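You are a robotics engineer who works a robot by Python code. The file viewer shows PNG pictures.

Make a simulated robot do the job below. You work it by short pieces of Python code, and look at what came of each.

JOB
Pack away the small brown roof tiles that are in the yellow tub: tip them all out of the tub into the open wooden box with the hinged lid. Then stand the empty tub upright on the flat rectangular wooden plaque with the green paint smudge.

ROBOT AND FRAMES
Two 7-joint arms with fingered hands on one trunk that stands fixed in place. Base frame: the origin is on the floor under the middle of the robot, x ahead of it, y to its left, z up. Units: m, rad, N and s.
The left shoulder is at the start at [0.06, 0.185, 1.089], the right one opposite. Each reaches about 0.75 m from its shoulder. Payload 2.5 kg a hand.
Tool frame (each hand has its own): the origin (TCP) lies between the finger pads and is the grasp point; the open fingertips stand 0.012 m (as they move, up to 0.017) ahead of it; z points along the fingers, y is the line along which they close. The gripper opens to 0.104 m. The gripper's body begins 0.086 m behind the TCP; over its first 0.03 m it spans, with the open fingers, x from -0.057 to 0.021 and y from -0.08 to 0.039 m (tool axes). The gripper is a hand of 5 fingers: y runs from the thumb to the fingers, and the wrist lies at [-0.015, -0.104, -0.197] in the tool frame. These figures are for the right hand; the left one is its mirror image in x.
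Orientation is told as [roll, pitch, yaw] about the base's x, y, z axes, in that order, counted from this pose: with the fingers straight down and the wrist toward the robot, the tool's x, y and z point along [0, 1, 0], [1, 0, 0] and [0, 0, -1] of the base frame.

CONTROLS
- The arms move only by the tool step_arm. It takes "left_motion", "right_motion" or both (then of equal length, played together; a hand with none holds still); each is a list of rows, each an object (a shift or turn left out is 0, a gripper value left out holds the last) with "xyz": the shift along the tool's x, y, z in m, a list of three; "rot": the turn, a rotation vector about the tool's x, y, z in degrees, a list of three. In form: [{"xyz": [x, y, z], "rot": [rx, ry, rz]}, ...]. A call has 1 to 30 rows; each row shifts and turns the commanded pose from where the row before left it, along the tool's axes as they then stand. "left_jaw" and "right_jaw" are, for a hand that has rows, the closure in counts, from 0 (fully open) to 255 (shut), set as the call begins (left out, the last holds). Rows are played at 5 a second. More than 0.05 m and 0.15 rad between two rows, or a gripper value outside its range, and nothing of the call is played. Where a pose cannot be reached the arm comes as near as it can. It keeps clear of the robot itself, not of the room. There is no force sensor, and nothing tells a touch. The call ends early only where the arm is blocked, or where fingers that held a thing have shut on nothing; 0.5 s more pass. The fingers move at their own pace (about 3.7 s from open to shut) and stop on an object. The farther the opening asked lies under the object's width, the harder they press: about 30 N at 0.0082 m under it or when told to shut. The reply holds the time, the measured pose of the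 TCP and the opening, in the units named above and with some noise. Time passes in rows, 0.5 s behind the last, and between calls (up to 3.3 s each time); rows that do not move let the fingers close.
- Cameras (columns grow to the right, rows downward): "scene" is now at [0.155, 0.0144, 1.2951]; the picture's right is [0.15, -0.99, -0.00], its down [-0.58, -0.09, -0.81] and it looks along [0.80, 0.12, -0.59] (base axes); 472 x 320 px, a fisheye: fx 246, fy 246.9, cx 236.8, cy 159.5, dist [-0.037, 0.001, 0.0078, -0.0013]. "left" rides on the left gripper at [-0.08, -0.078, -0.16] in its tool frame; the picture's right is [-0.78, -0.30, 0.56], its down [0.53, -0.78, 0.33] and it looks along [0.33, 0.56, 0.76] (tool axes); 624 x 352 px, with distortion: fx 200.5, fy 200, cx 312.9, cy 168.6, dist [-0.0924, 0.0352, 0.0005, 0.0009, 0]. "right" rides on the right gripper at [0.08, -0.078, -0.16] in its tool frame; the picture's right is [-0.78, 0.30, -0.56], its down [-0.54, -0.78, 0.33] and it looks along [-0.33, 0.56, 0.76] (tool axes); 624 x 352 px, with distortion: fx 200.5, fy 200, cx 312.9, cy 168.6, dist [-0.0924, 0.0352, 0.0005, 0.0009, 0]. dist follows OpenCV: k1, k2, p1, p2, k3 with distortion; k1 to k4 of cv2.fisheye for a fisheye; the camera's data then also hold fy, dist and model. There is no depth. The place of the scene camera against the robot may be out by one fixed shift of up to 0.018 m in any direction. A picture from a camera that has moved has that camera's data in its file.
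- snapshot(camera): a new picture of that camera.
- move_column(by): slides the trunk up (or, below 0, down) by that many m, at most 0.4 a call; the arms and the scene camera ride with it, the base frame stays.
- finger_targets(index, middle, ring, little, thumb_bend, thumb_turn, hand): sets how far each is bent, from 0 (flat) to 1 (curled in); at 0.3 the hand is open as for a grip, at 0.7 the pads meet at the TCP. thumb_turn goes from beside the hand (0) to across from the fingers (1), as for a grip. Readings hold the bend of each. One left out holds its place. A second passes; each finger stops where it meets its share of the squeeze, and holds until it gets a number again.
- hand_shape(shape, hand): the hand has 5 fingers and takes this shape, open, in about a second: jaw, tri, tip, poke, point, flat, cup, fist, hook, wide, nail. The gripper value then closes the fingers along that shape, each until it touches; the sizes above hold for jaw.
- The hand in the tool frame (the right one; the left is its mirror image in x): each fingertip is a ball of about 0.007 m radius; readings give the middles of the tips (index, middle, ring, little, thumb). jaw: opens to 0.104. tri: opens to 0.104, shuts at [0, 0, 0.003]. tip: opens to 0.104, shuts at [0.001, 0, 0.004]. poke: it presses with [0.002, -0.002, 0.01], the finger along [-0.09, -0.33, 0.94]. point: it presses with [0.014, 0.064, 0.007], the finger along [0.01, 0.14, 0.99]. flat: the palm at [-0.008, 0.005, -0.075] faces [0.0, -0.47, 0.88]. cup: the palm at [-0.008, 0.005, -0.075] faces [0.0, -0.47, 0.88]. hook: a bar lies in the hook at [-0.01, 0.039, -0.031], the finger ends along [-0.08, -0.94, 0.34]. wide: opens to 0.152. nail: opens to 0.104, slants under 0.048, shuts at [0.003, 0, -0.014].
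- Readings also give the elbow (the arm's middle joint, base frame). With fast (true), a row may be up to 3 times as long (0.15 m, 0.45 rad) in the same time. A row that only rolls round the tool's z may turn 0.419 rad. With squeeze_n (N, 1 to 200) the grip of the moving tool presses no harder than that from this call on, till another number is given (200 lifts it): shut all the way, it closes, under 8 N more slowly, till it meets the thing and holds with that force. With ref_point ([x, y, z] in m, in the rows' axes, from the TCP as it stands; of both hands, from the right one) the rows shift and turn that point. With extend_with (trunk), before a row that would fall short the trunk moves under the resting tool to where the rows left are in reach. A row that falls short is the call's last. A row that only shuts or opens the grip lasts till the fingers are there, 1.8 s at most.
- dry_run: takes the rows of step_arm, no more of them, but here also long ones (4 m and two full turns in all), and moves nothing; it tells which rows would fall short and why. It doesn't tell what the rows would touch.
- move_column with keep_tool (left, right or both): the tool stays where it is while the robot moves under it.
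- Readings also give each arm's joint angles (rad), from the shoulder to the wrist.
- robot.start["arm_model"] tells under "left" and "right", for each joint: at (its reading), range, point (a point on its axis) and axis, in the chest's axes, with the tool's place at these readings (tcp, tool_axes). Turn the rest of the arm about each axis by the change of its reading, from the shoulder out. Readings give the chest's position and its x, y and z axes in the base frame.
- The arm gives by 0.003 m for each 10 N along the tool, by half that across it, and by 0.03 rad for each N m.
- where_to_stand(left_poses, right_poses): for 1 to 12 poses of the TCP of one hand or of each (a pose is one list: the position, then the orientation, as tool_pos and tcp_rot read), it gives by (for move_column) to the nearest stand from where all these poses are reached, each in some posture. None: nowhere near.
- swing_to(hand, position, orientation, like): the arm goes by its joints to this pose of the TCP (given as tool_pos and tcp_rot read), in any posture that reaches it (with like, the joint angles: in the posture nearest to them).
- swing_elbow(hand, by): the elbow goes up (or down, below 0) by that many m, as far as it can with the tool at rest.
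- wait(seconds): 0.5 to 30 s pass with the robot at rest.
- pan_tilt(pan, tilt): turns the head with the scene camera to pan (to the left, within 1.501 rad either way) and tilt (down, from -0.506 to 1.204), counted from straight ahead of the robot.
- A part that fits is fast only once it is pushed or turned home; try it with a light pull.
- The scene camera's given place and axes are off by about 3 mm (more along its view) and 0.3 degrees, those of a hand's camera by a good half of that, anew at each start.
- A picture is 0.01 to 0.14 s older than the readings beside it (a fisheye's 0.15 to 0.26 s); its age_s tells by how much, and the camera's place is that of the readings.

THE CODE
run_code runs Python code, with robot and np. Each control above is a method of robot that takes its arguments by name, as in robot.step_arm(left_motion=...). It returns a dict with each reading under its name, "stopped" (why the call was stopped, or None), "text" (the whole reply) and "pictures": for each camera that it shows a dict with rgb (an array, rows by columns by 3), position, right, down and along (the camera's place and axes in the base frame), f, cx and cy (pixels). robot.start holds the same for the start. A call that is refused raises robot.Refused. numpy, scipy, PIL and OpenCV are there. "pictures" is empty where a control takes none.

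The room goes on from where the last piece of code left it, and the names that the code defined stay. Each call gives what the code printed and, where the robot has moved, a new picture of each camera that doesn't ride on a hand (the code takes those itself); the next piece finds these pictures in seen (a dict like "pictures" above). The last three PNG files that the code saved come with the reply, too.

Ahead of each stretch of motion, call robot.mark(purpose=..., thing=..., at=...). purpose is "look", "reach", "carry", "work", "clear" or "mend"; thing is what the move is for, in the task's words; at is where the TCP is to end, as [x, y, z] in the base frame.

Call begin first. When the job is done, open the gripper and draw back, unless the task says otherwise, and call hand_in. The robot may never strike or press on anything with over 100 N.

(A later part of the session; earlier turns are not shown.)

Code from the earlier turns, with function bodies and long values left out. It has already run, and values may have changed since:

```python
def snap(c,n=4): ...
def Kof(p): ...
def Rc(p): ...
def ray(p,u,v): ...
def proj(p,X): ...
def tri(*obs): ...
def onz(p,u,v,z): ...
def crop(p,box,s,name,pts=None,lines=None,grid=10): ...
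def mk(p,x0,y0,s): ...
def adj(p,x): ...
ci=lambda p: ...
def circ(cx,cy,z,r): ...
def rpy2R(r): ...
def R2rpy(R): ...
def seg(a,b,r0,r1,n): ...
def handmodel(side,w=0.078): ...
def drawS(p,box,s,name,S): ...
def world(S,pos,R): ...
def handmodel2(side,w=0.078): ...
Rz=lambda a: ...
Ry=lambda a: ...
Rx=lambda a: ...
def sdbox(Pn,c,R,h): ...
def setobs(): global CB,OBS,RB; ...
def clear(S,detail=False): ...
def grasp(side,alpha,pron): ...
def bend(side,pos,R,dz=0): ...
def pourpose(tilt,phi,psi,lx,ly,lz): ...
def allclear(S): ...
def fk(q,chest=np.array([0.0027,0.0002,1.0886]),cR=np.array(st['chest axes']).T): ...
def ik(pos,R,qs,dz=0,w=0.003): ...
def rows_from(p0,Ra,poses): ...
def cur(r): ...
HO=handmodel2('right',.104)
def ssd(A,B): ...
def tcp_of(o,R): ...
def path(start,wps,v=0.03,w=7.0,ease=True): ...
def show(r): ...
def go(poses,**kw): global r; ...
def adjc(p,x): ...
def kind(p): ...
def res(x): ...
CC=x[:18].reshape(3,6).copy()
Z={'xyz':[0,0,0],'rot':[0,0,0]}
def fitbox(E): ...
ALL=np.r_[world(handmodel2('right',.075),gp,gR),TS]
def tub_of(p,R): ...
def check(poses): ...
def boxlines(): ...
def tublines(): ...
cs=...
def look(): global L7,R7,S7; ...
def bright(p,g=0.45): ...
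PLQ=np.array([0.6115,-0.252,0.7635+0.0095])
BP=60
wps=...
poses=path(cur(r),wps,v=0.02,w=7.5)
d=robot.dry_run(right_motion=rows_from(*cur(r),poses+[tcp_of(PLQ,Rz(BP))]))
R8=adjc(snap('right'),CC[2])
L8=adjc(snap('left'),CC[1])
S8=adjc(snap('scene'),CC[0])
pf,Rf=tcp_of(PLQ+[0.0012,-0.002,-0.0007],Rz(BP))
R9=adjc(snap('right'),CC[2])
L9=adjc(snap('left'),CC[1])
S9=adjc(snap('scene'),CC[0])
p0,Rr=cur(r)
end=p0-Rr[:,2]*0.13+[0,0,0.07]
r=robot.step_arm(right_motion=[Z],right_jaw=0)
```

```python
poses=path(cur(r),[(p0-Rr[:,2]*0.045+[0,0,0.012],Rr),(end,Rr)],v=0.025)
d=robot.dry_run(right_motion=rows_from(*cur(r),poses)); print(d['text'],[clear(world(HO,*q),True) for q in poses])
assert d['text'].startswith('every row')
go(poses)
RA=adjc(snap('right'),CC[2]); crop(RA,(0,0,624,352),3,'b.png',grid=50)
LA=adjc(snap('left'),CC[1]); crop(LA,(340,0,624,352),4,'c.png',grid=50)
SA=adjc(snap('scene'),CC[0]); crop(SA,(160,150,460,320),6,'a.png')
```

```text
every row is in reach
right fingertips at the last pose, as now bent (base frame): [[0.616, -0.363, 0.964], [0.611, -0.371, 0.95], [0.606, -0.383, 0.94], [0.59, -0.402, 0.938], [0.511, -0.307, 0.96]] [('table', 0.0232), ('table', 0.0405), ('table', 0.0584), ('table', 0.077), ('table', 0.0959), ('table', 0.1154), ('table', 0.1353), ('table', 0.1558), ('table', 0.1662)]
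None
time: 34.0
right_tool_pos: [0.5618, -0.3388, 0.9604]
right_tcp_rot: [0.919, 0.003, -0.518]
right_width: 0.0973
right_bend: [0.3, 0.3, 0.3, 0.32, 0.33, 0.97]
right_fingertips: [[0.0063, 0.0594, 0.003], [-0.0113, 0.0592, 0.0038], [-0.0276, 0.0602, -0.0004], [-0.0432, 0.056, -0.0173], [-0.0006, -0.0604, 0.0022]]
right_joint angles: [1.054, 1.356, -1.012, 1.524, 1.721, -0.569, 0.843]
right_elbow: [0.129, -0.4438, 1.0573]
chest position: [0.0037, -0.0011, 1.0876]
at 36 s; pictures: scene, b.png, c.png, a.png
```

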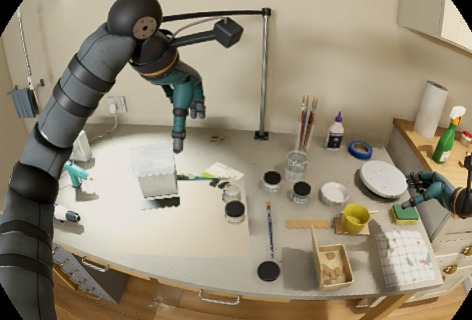

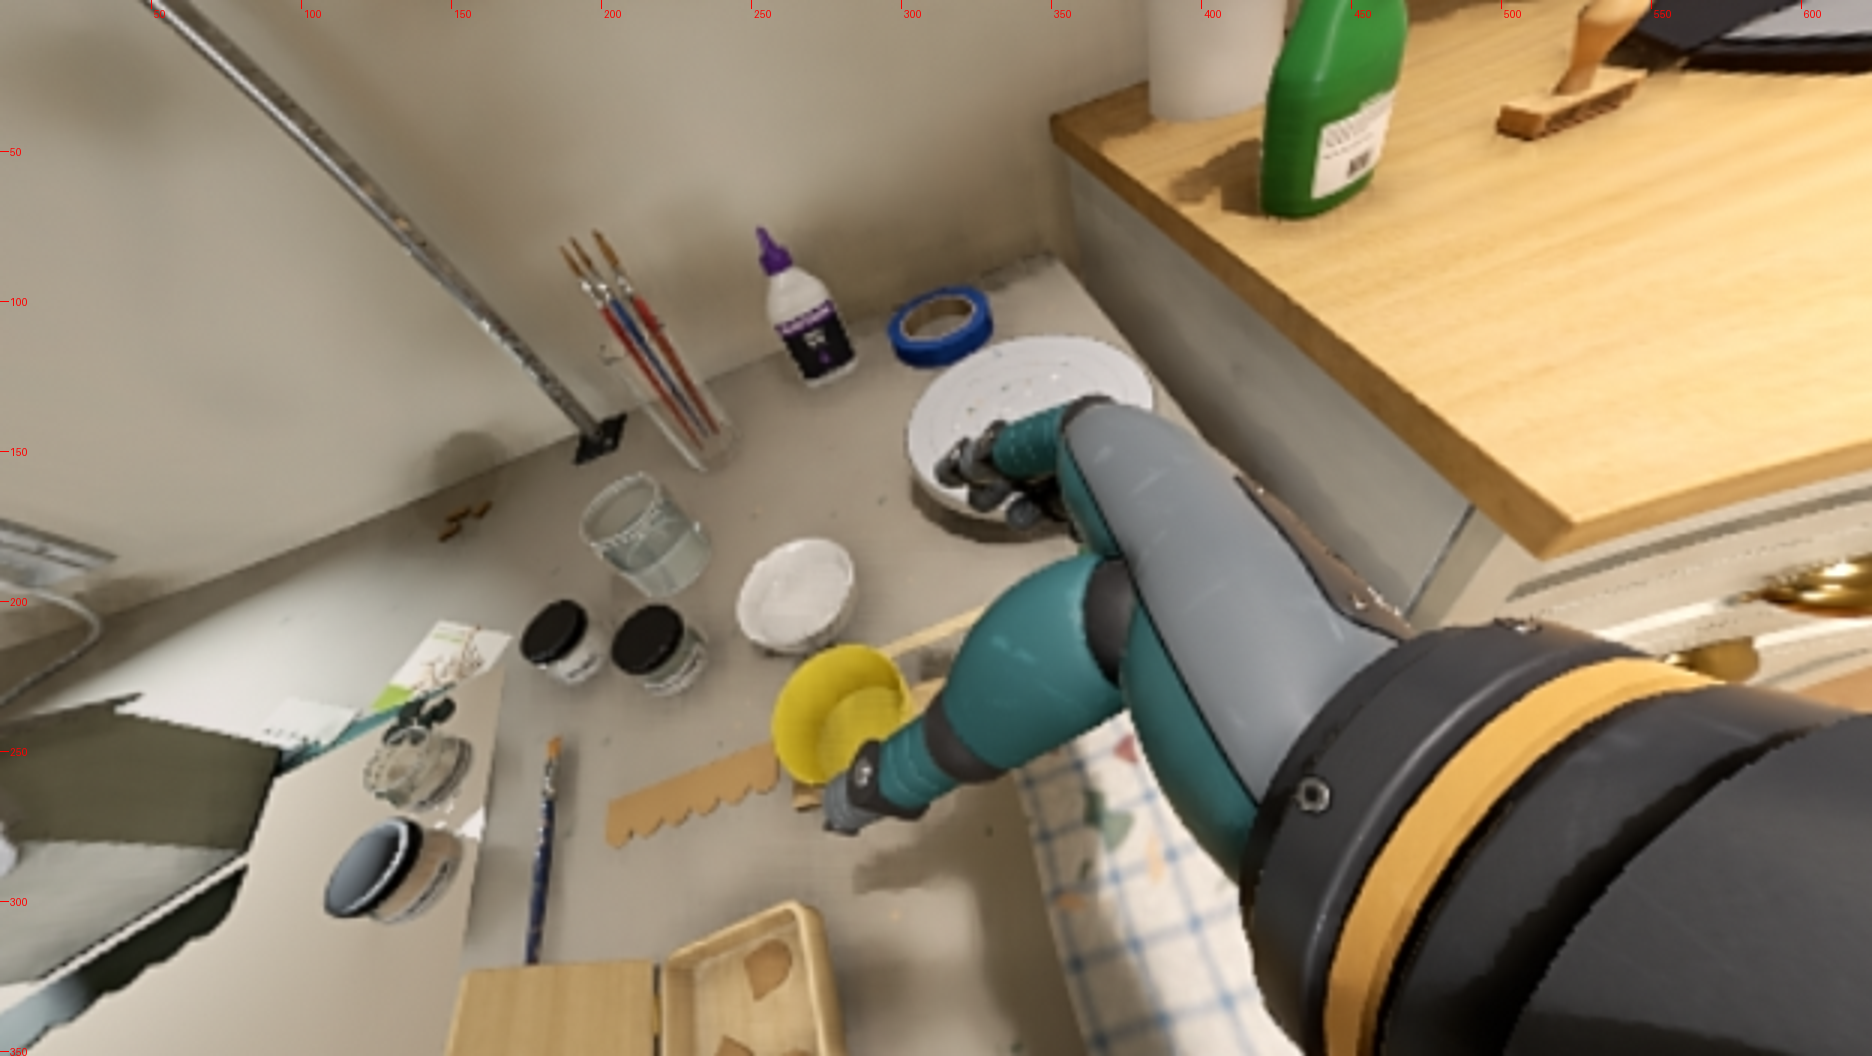

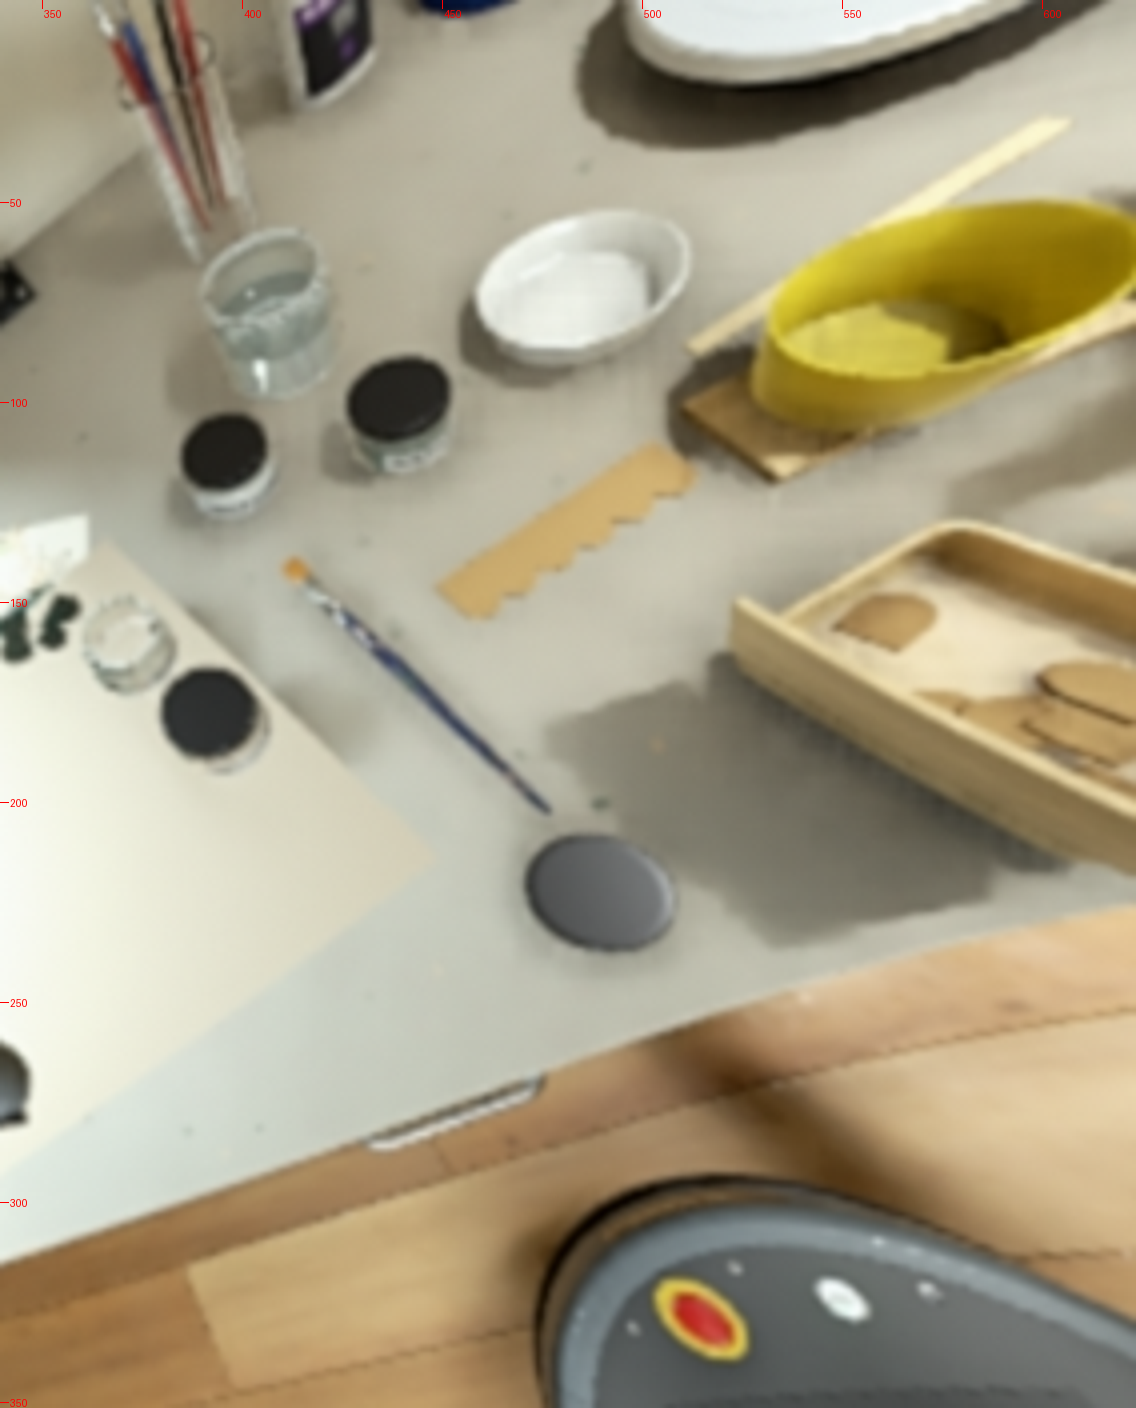

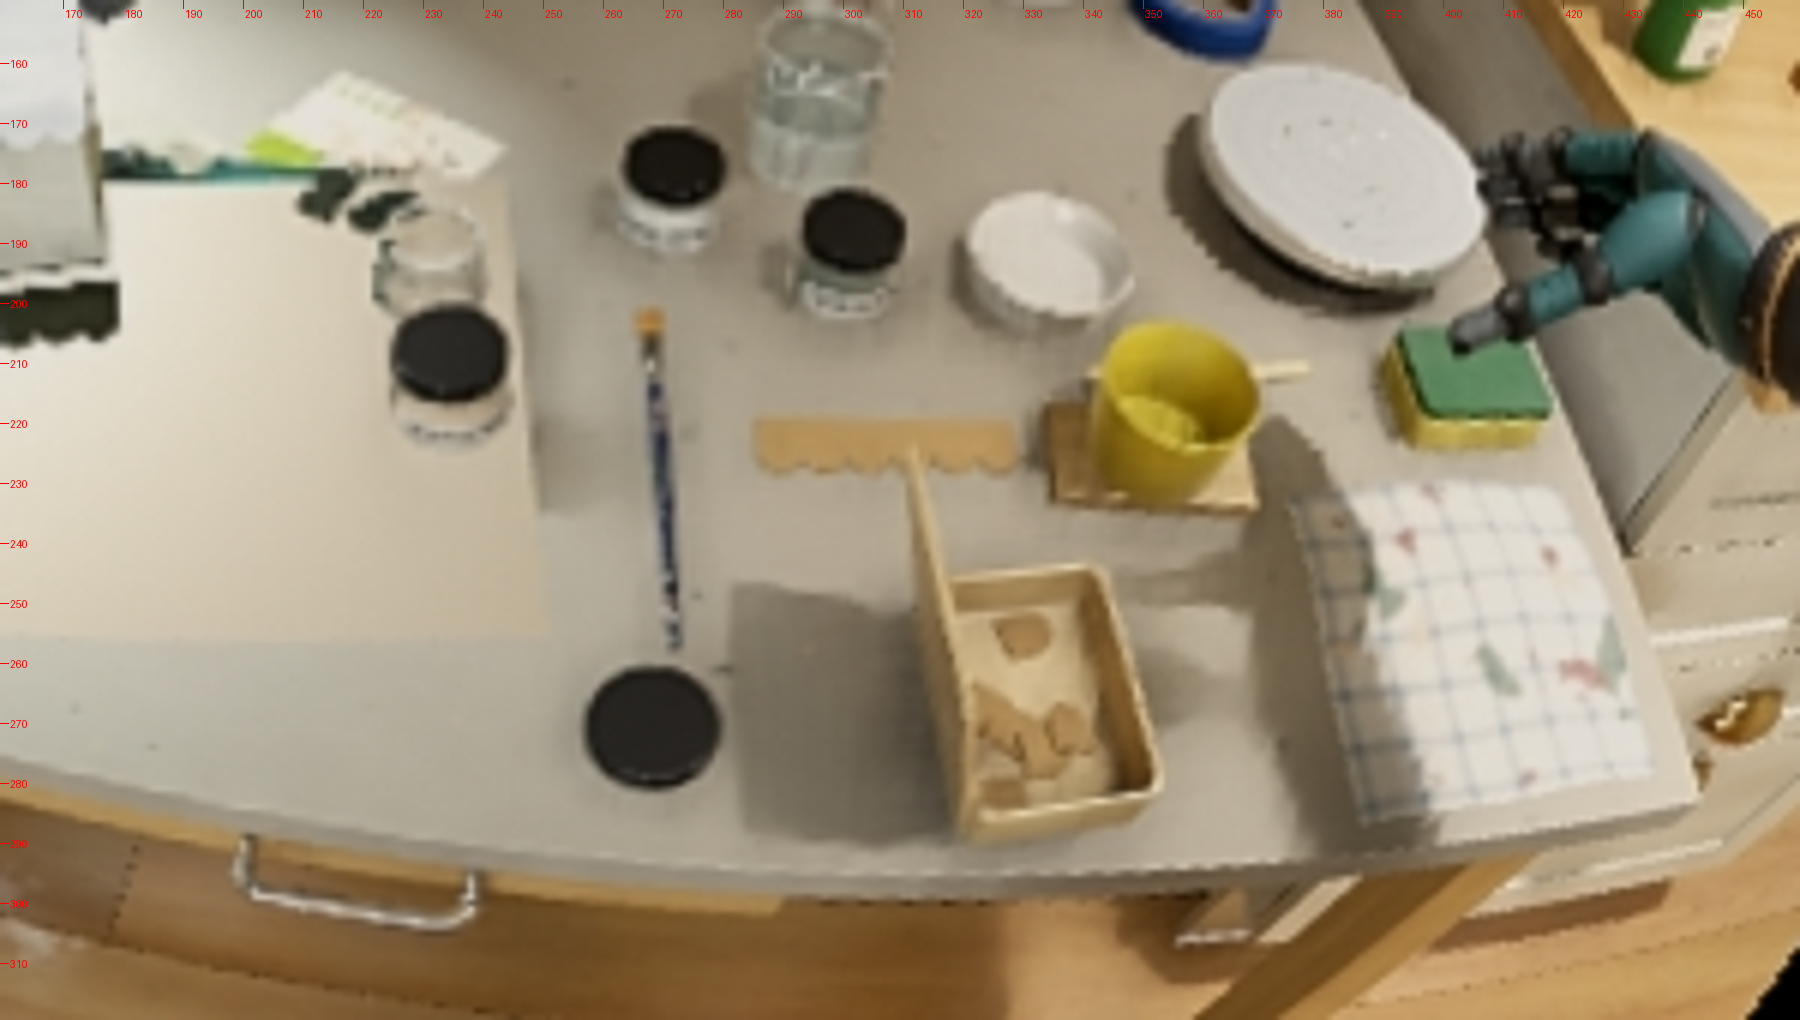

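Request:
hand_in()

```text
Handed in.
```

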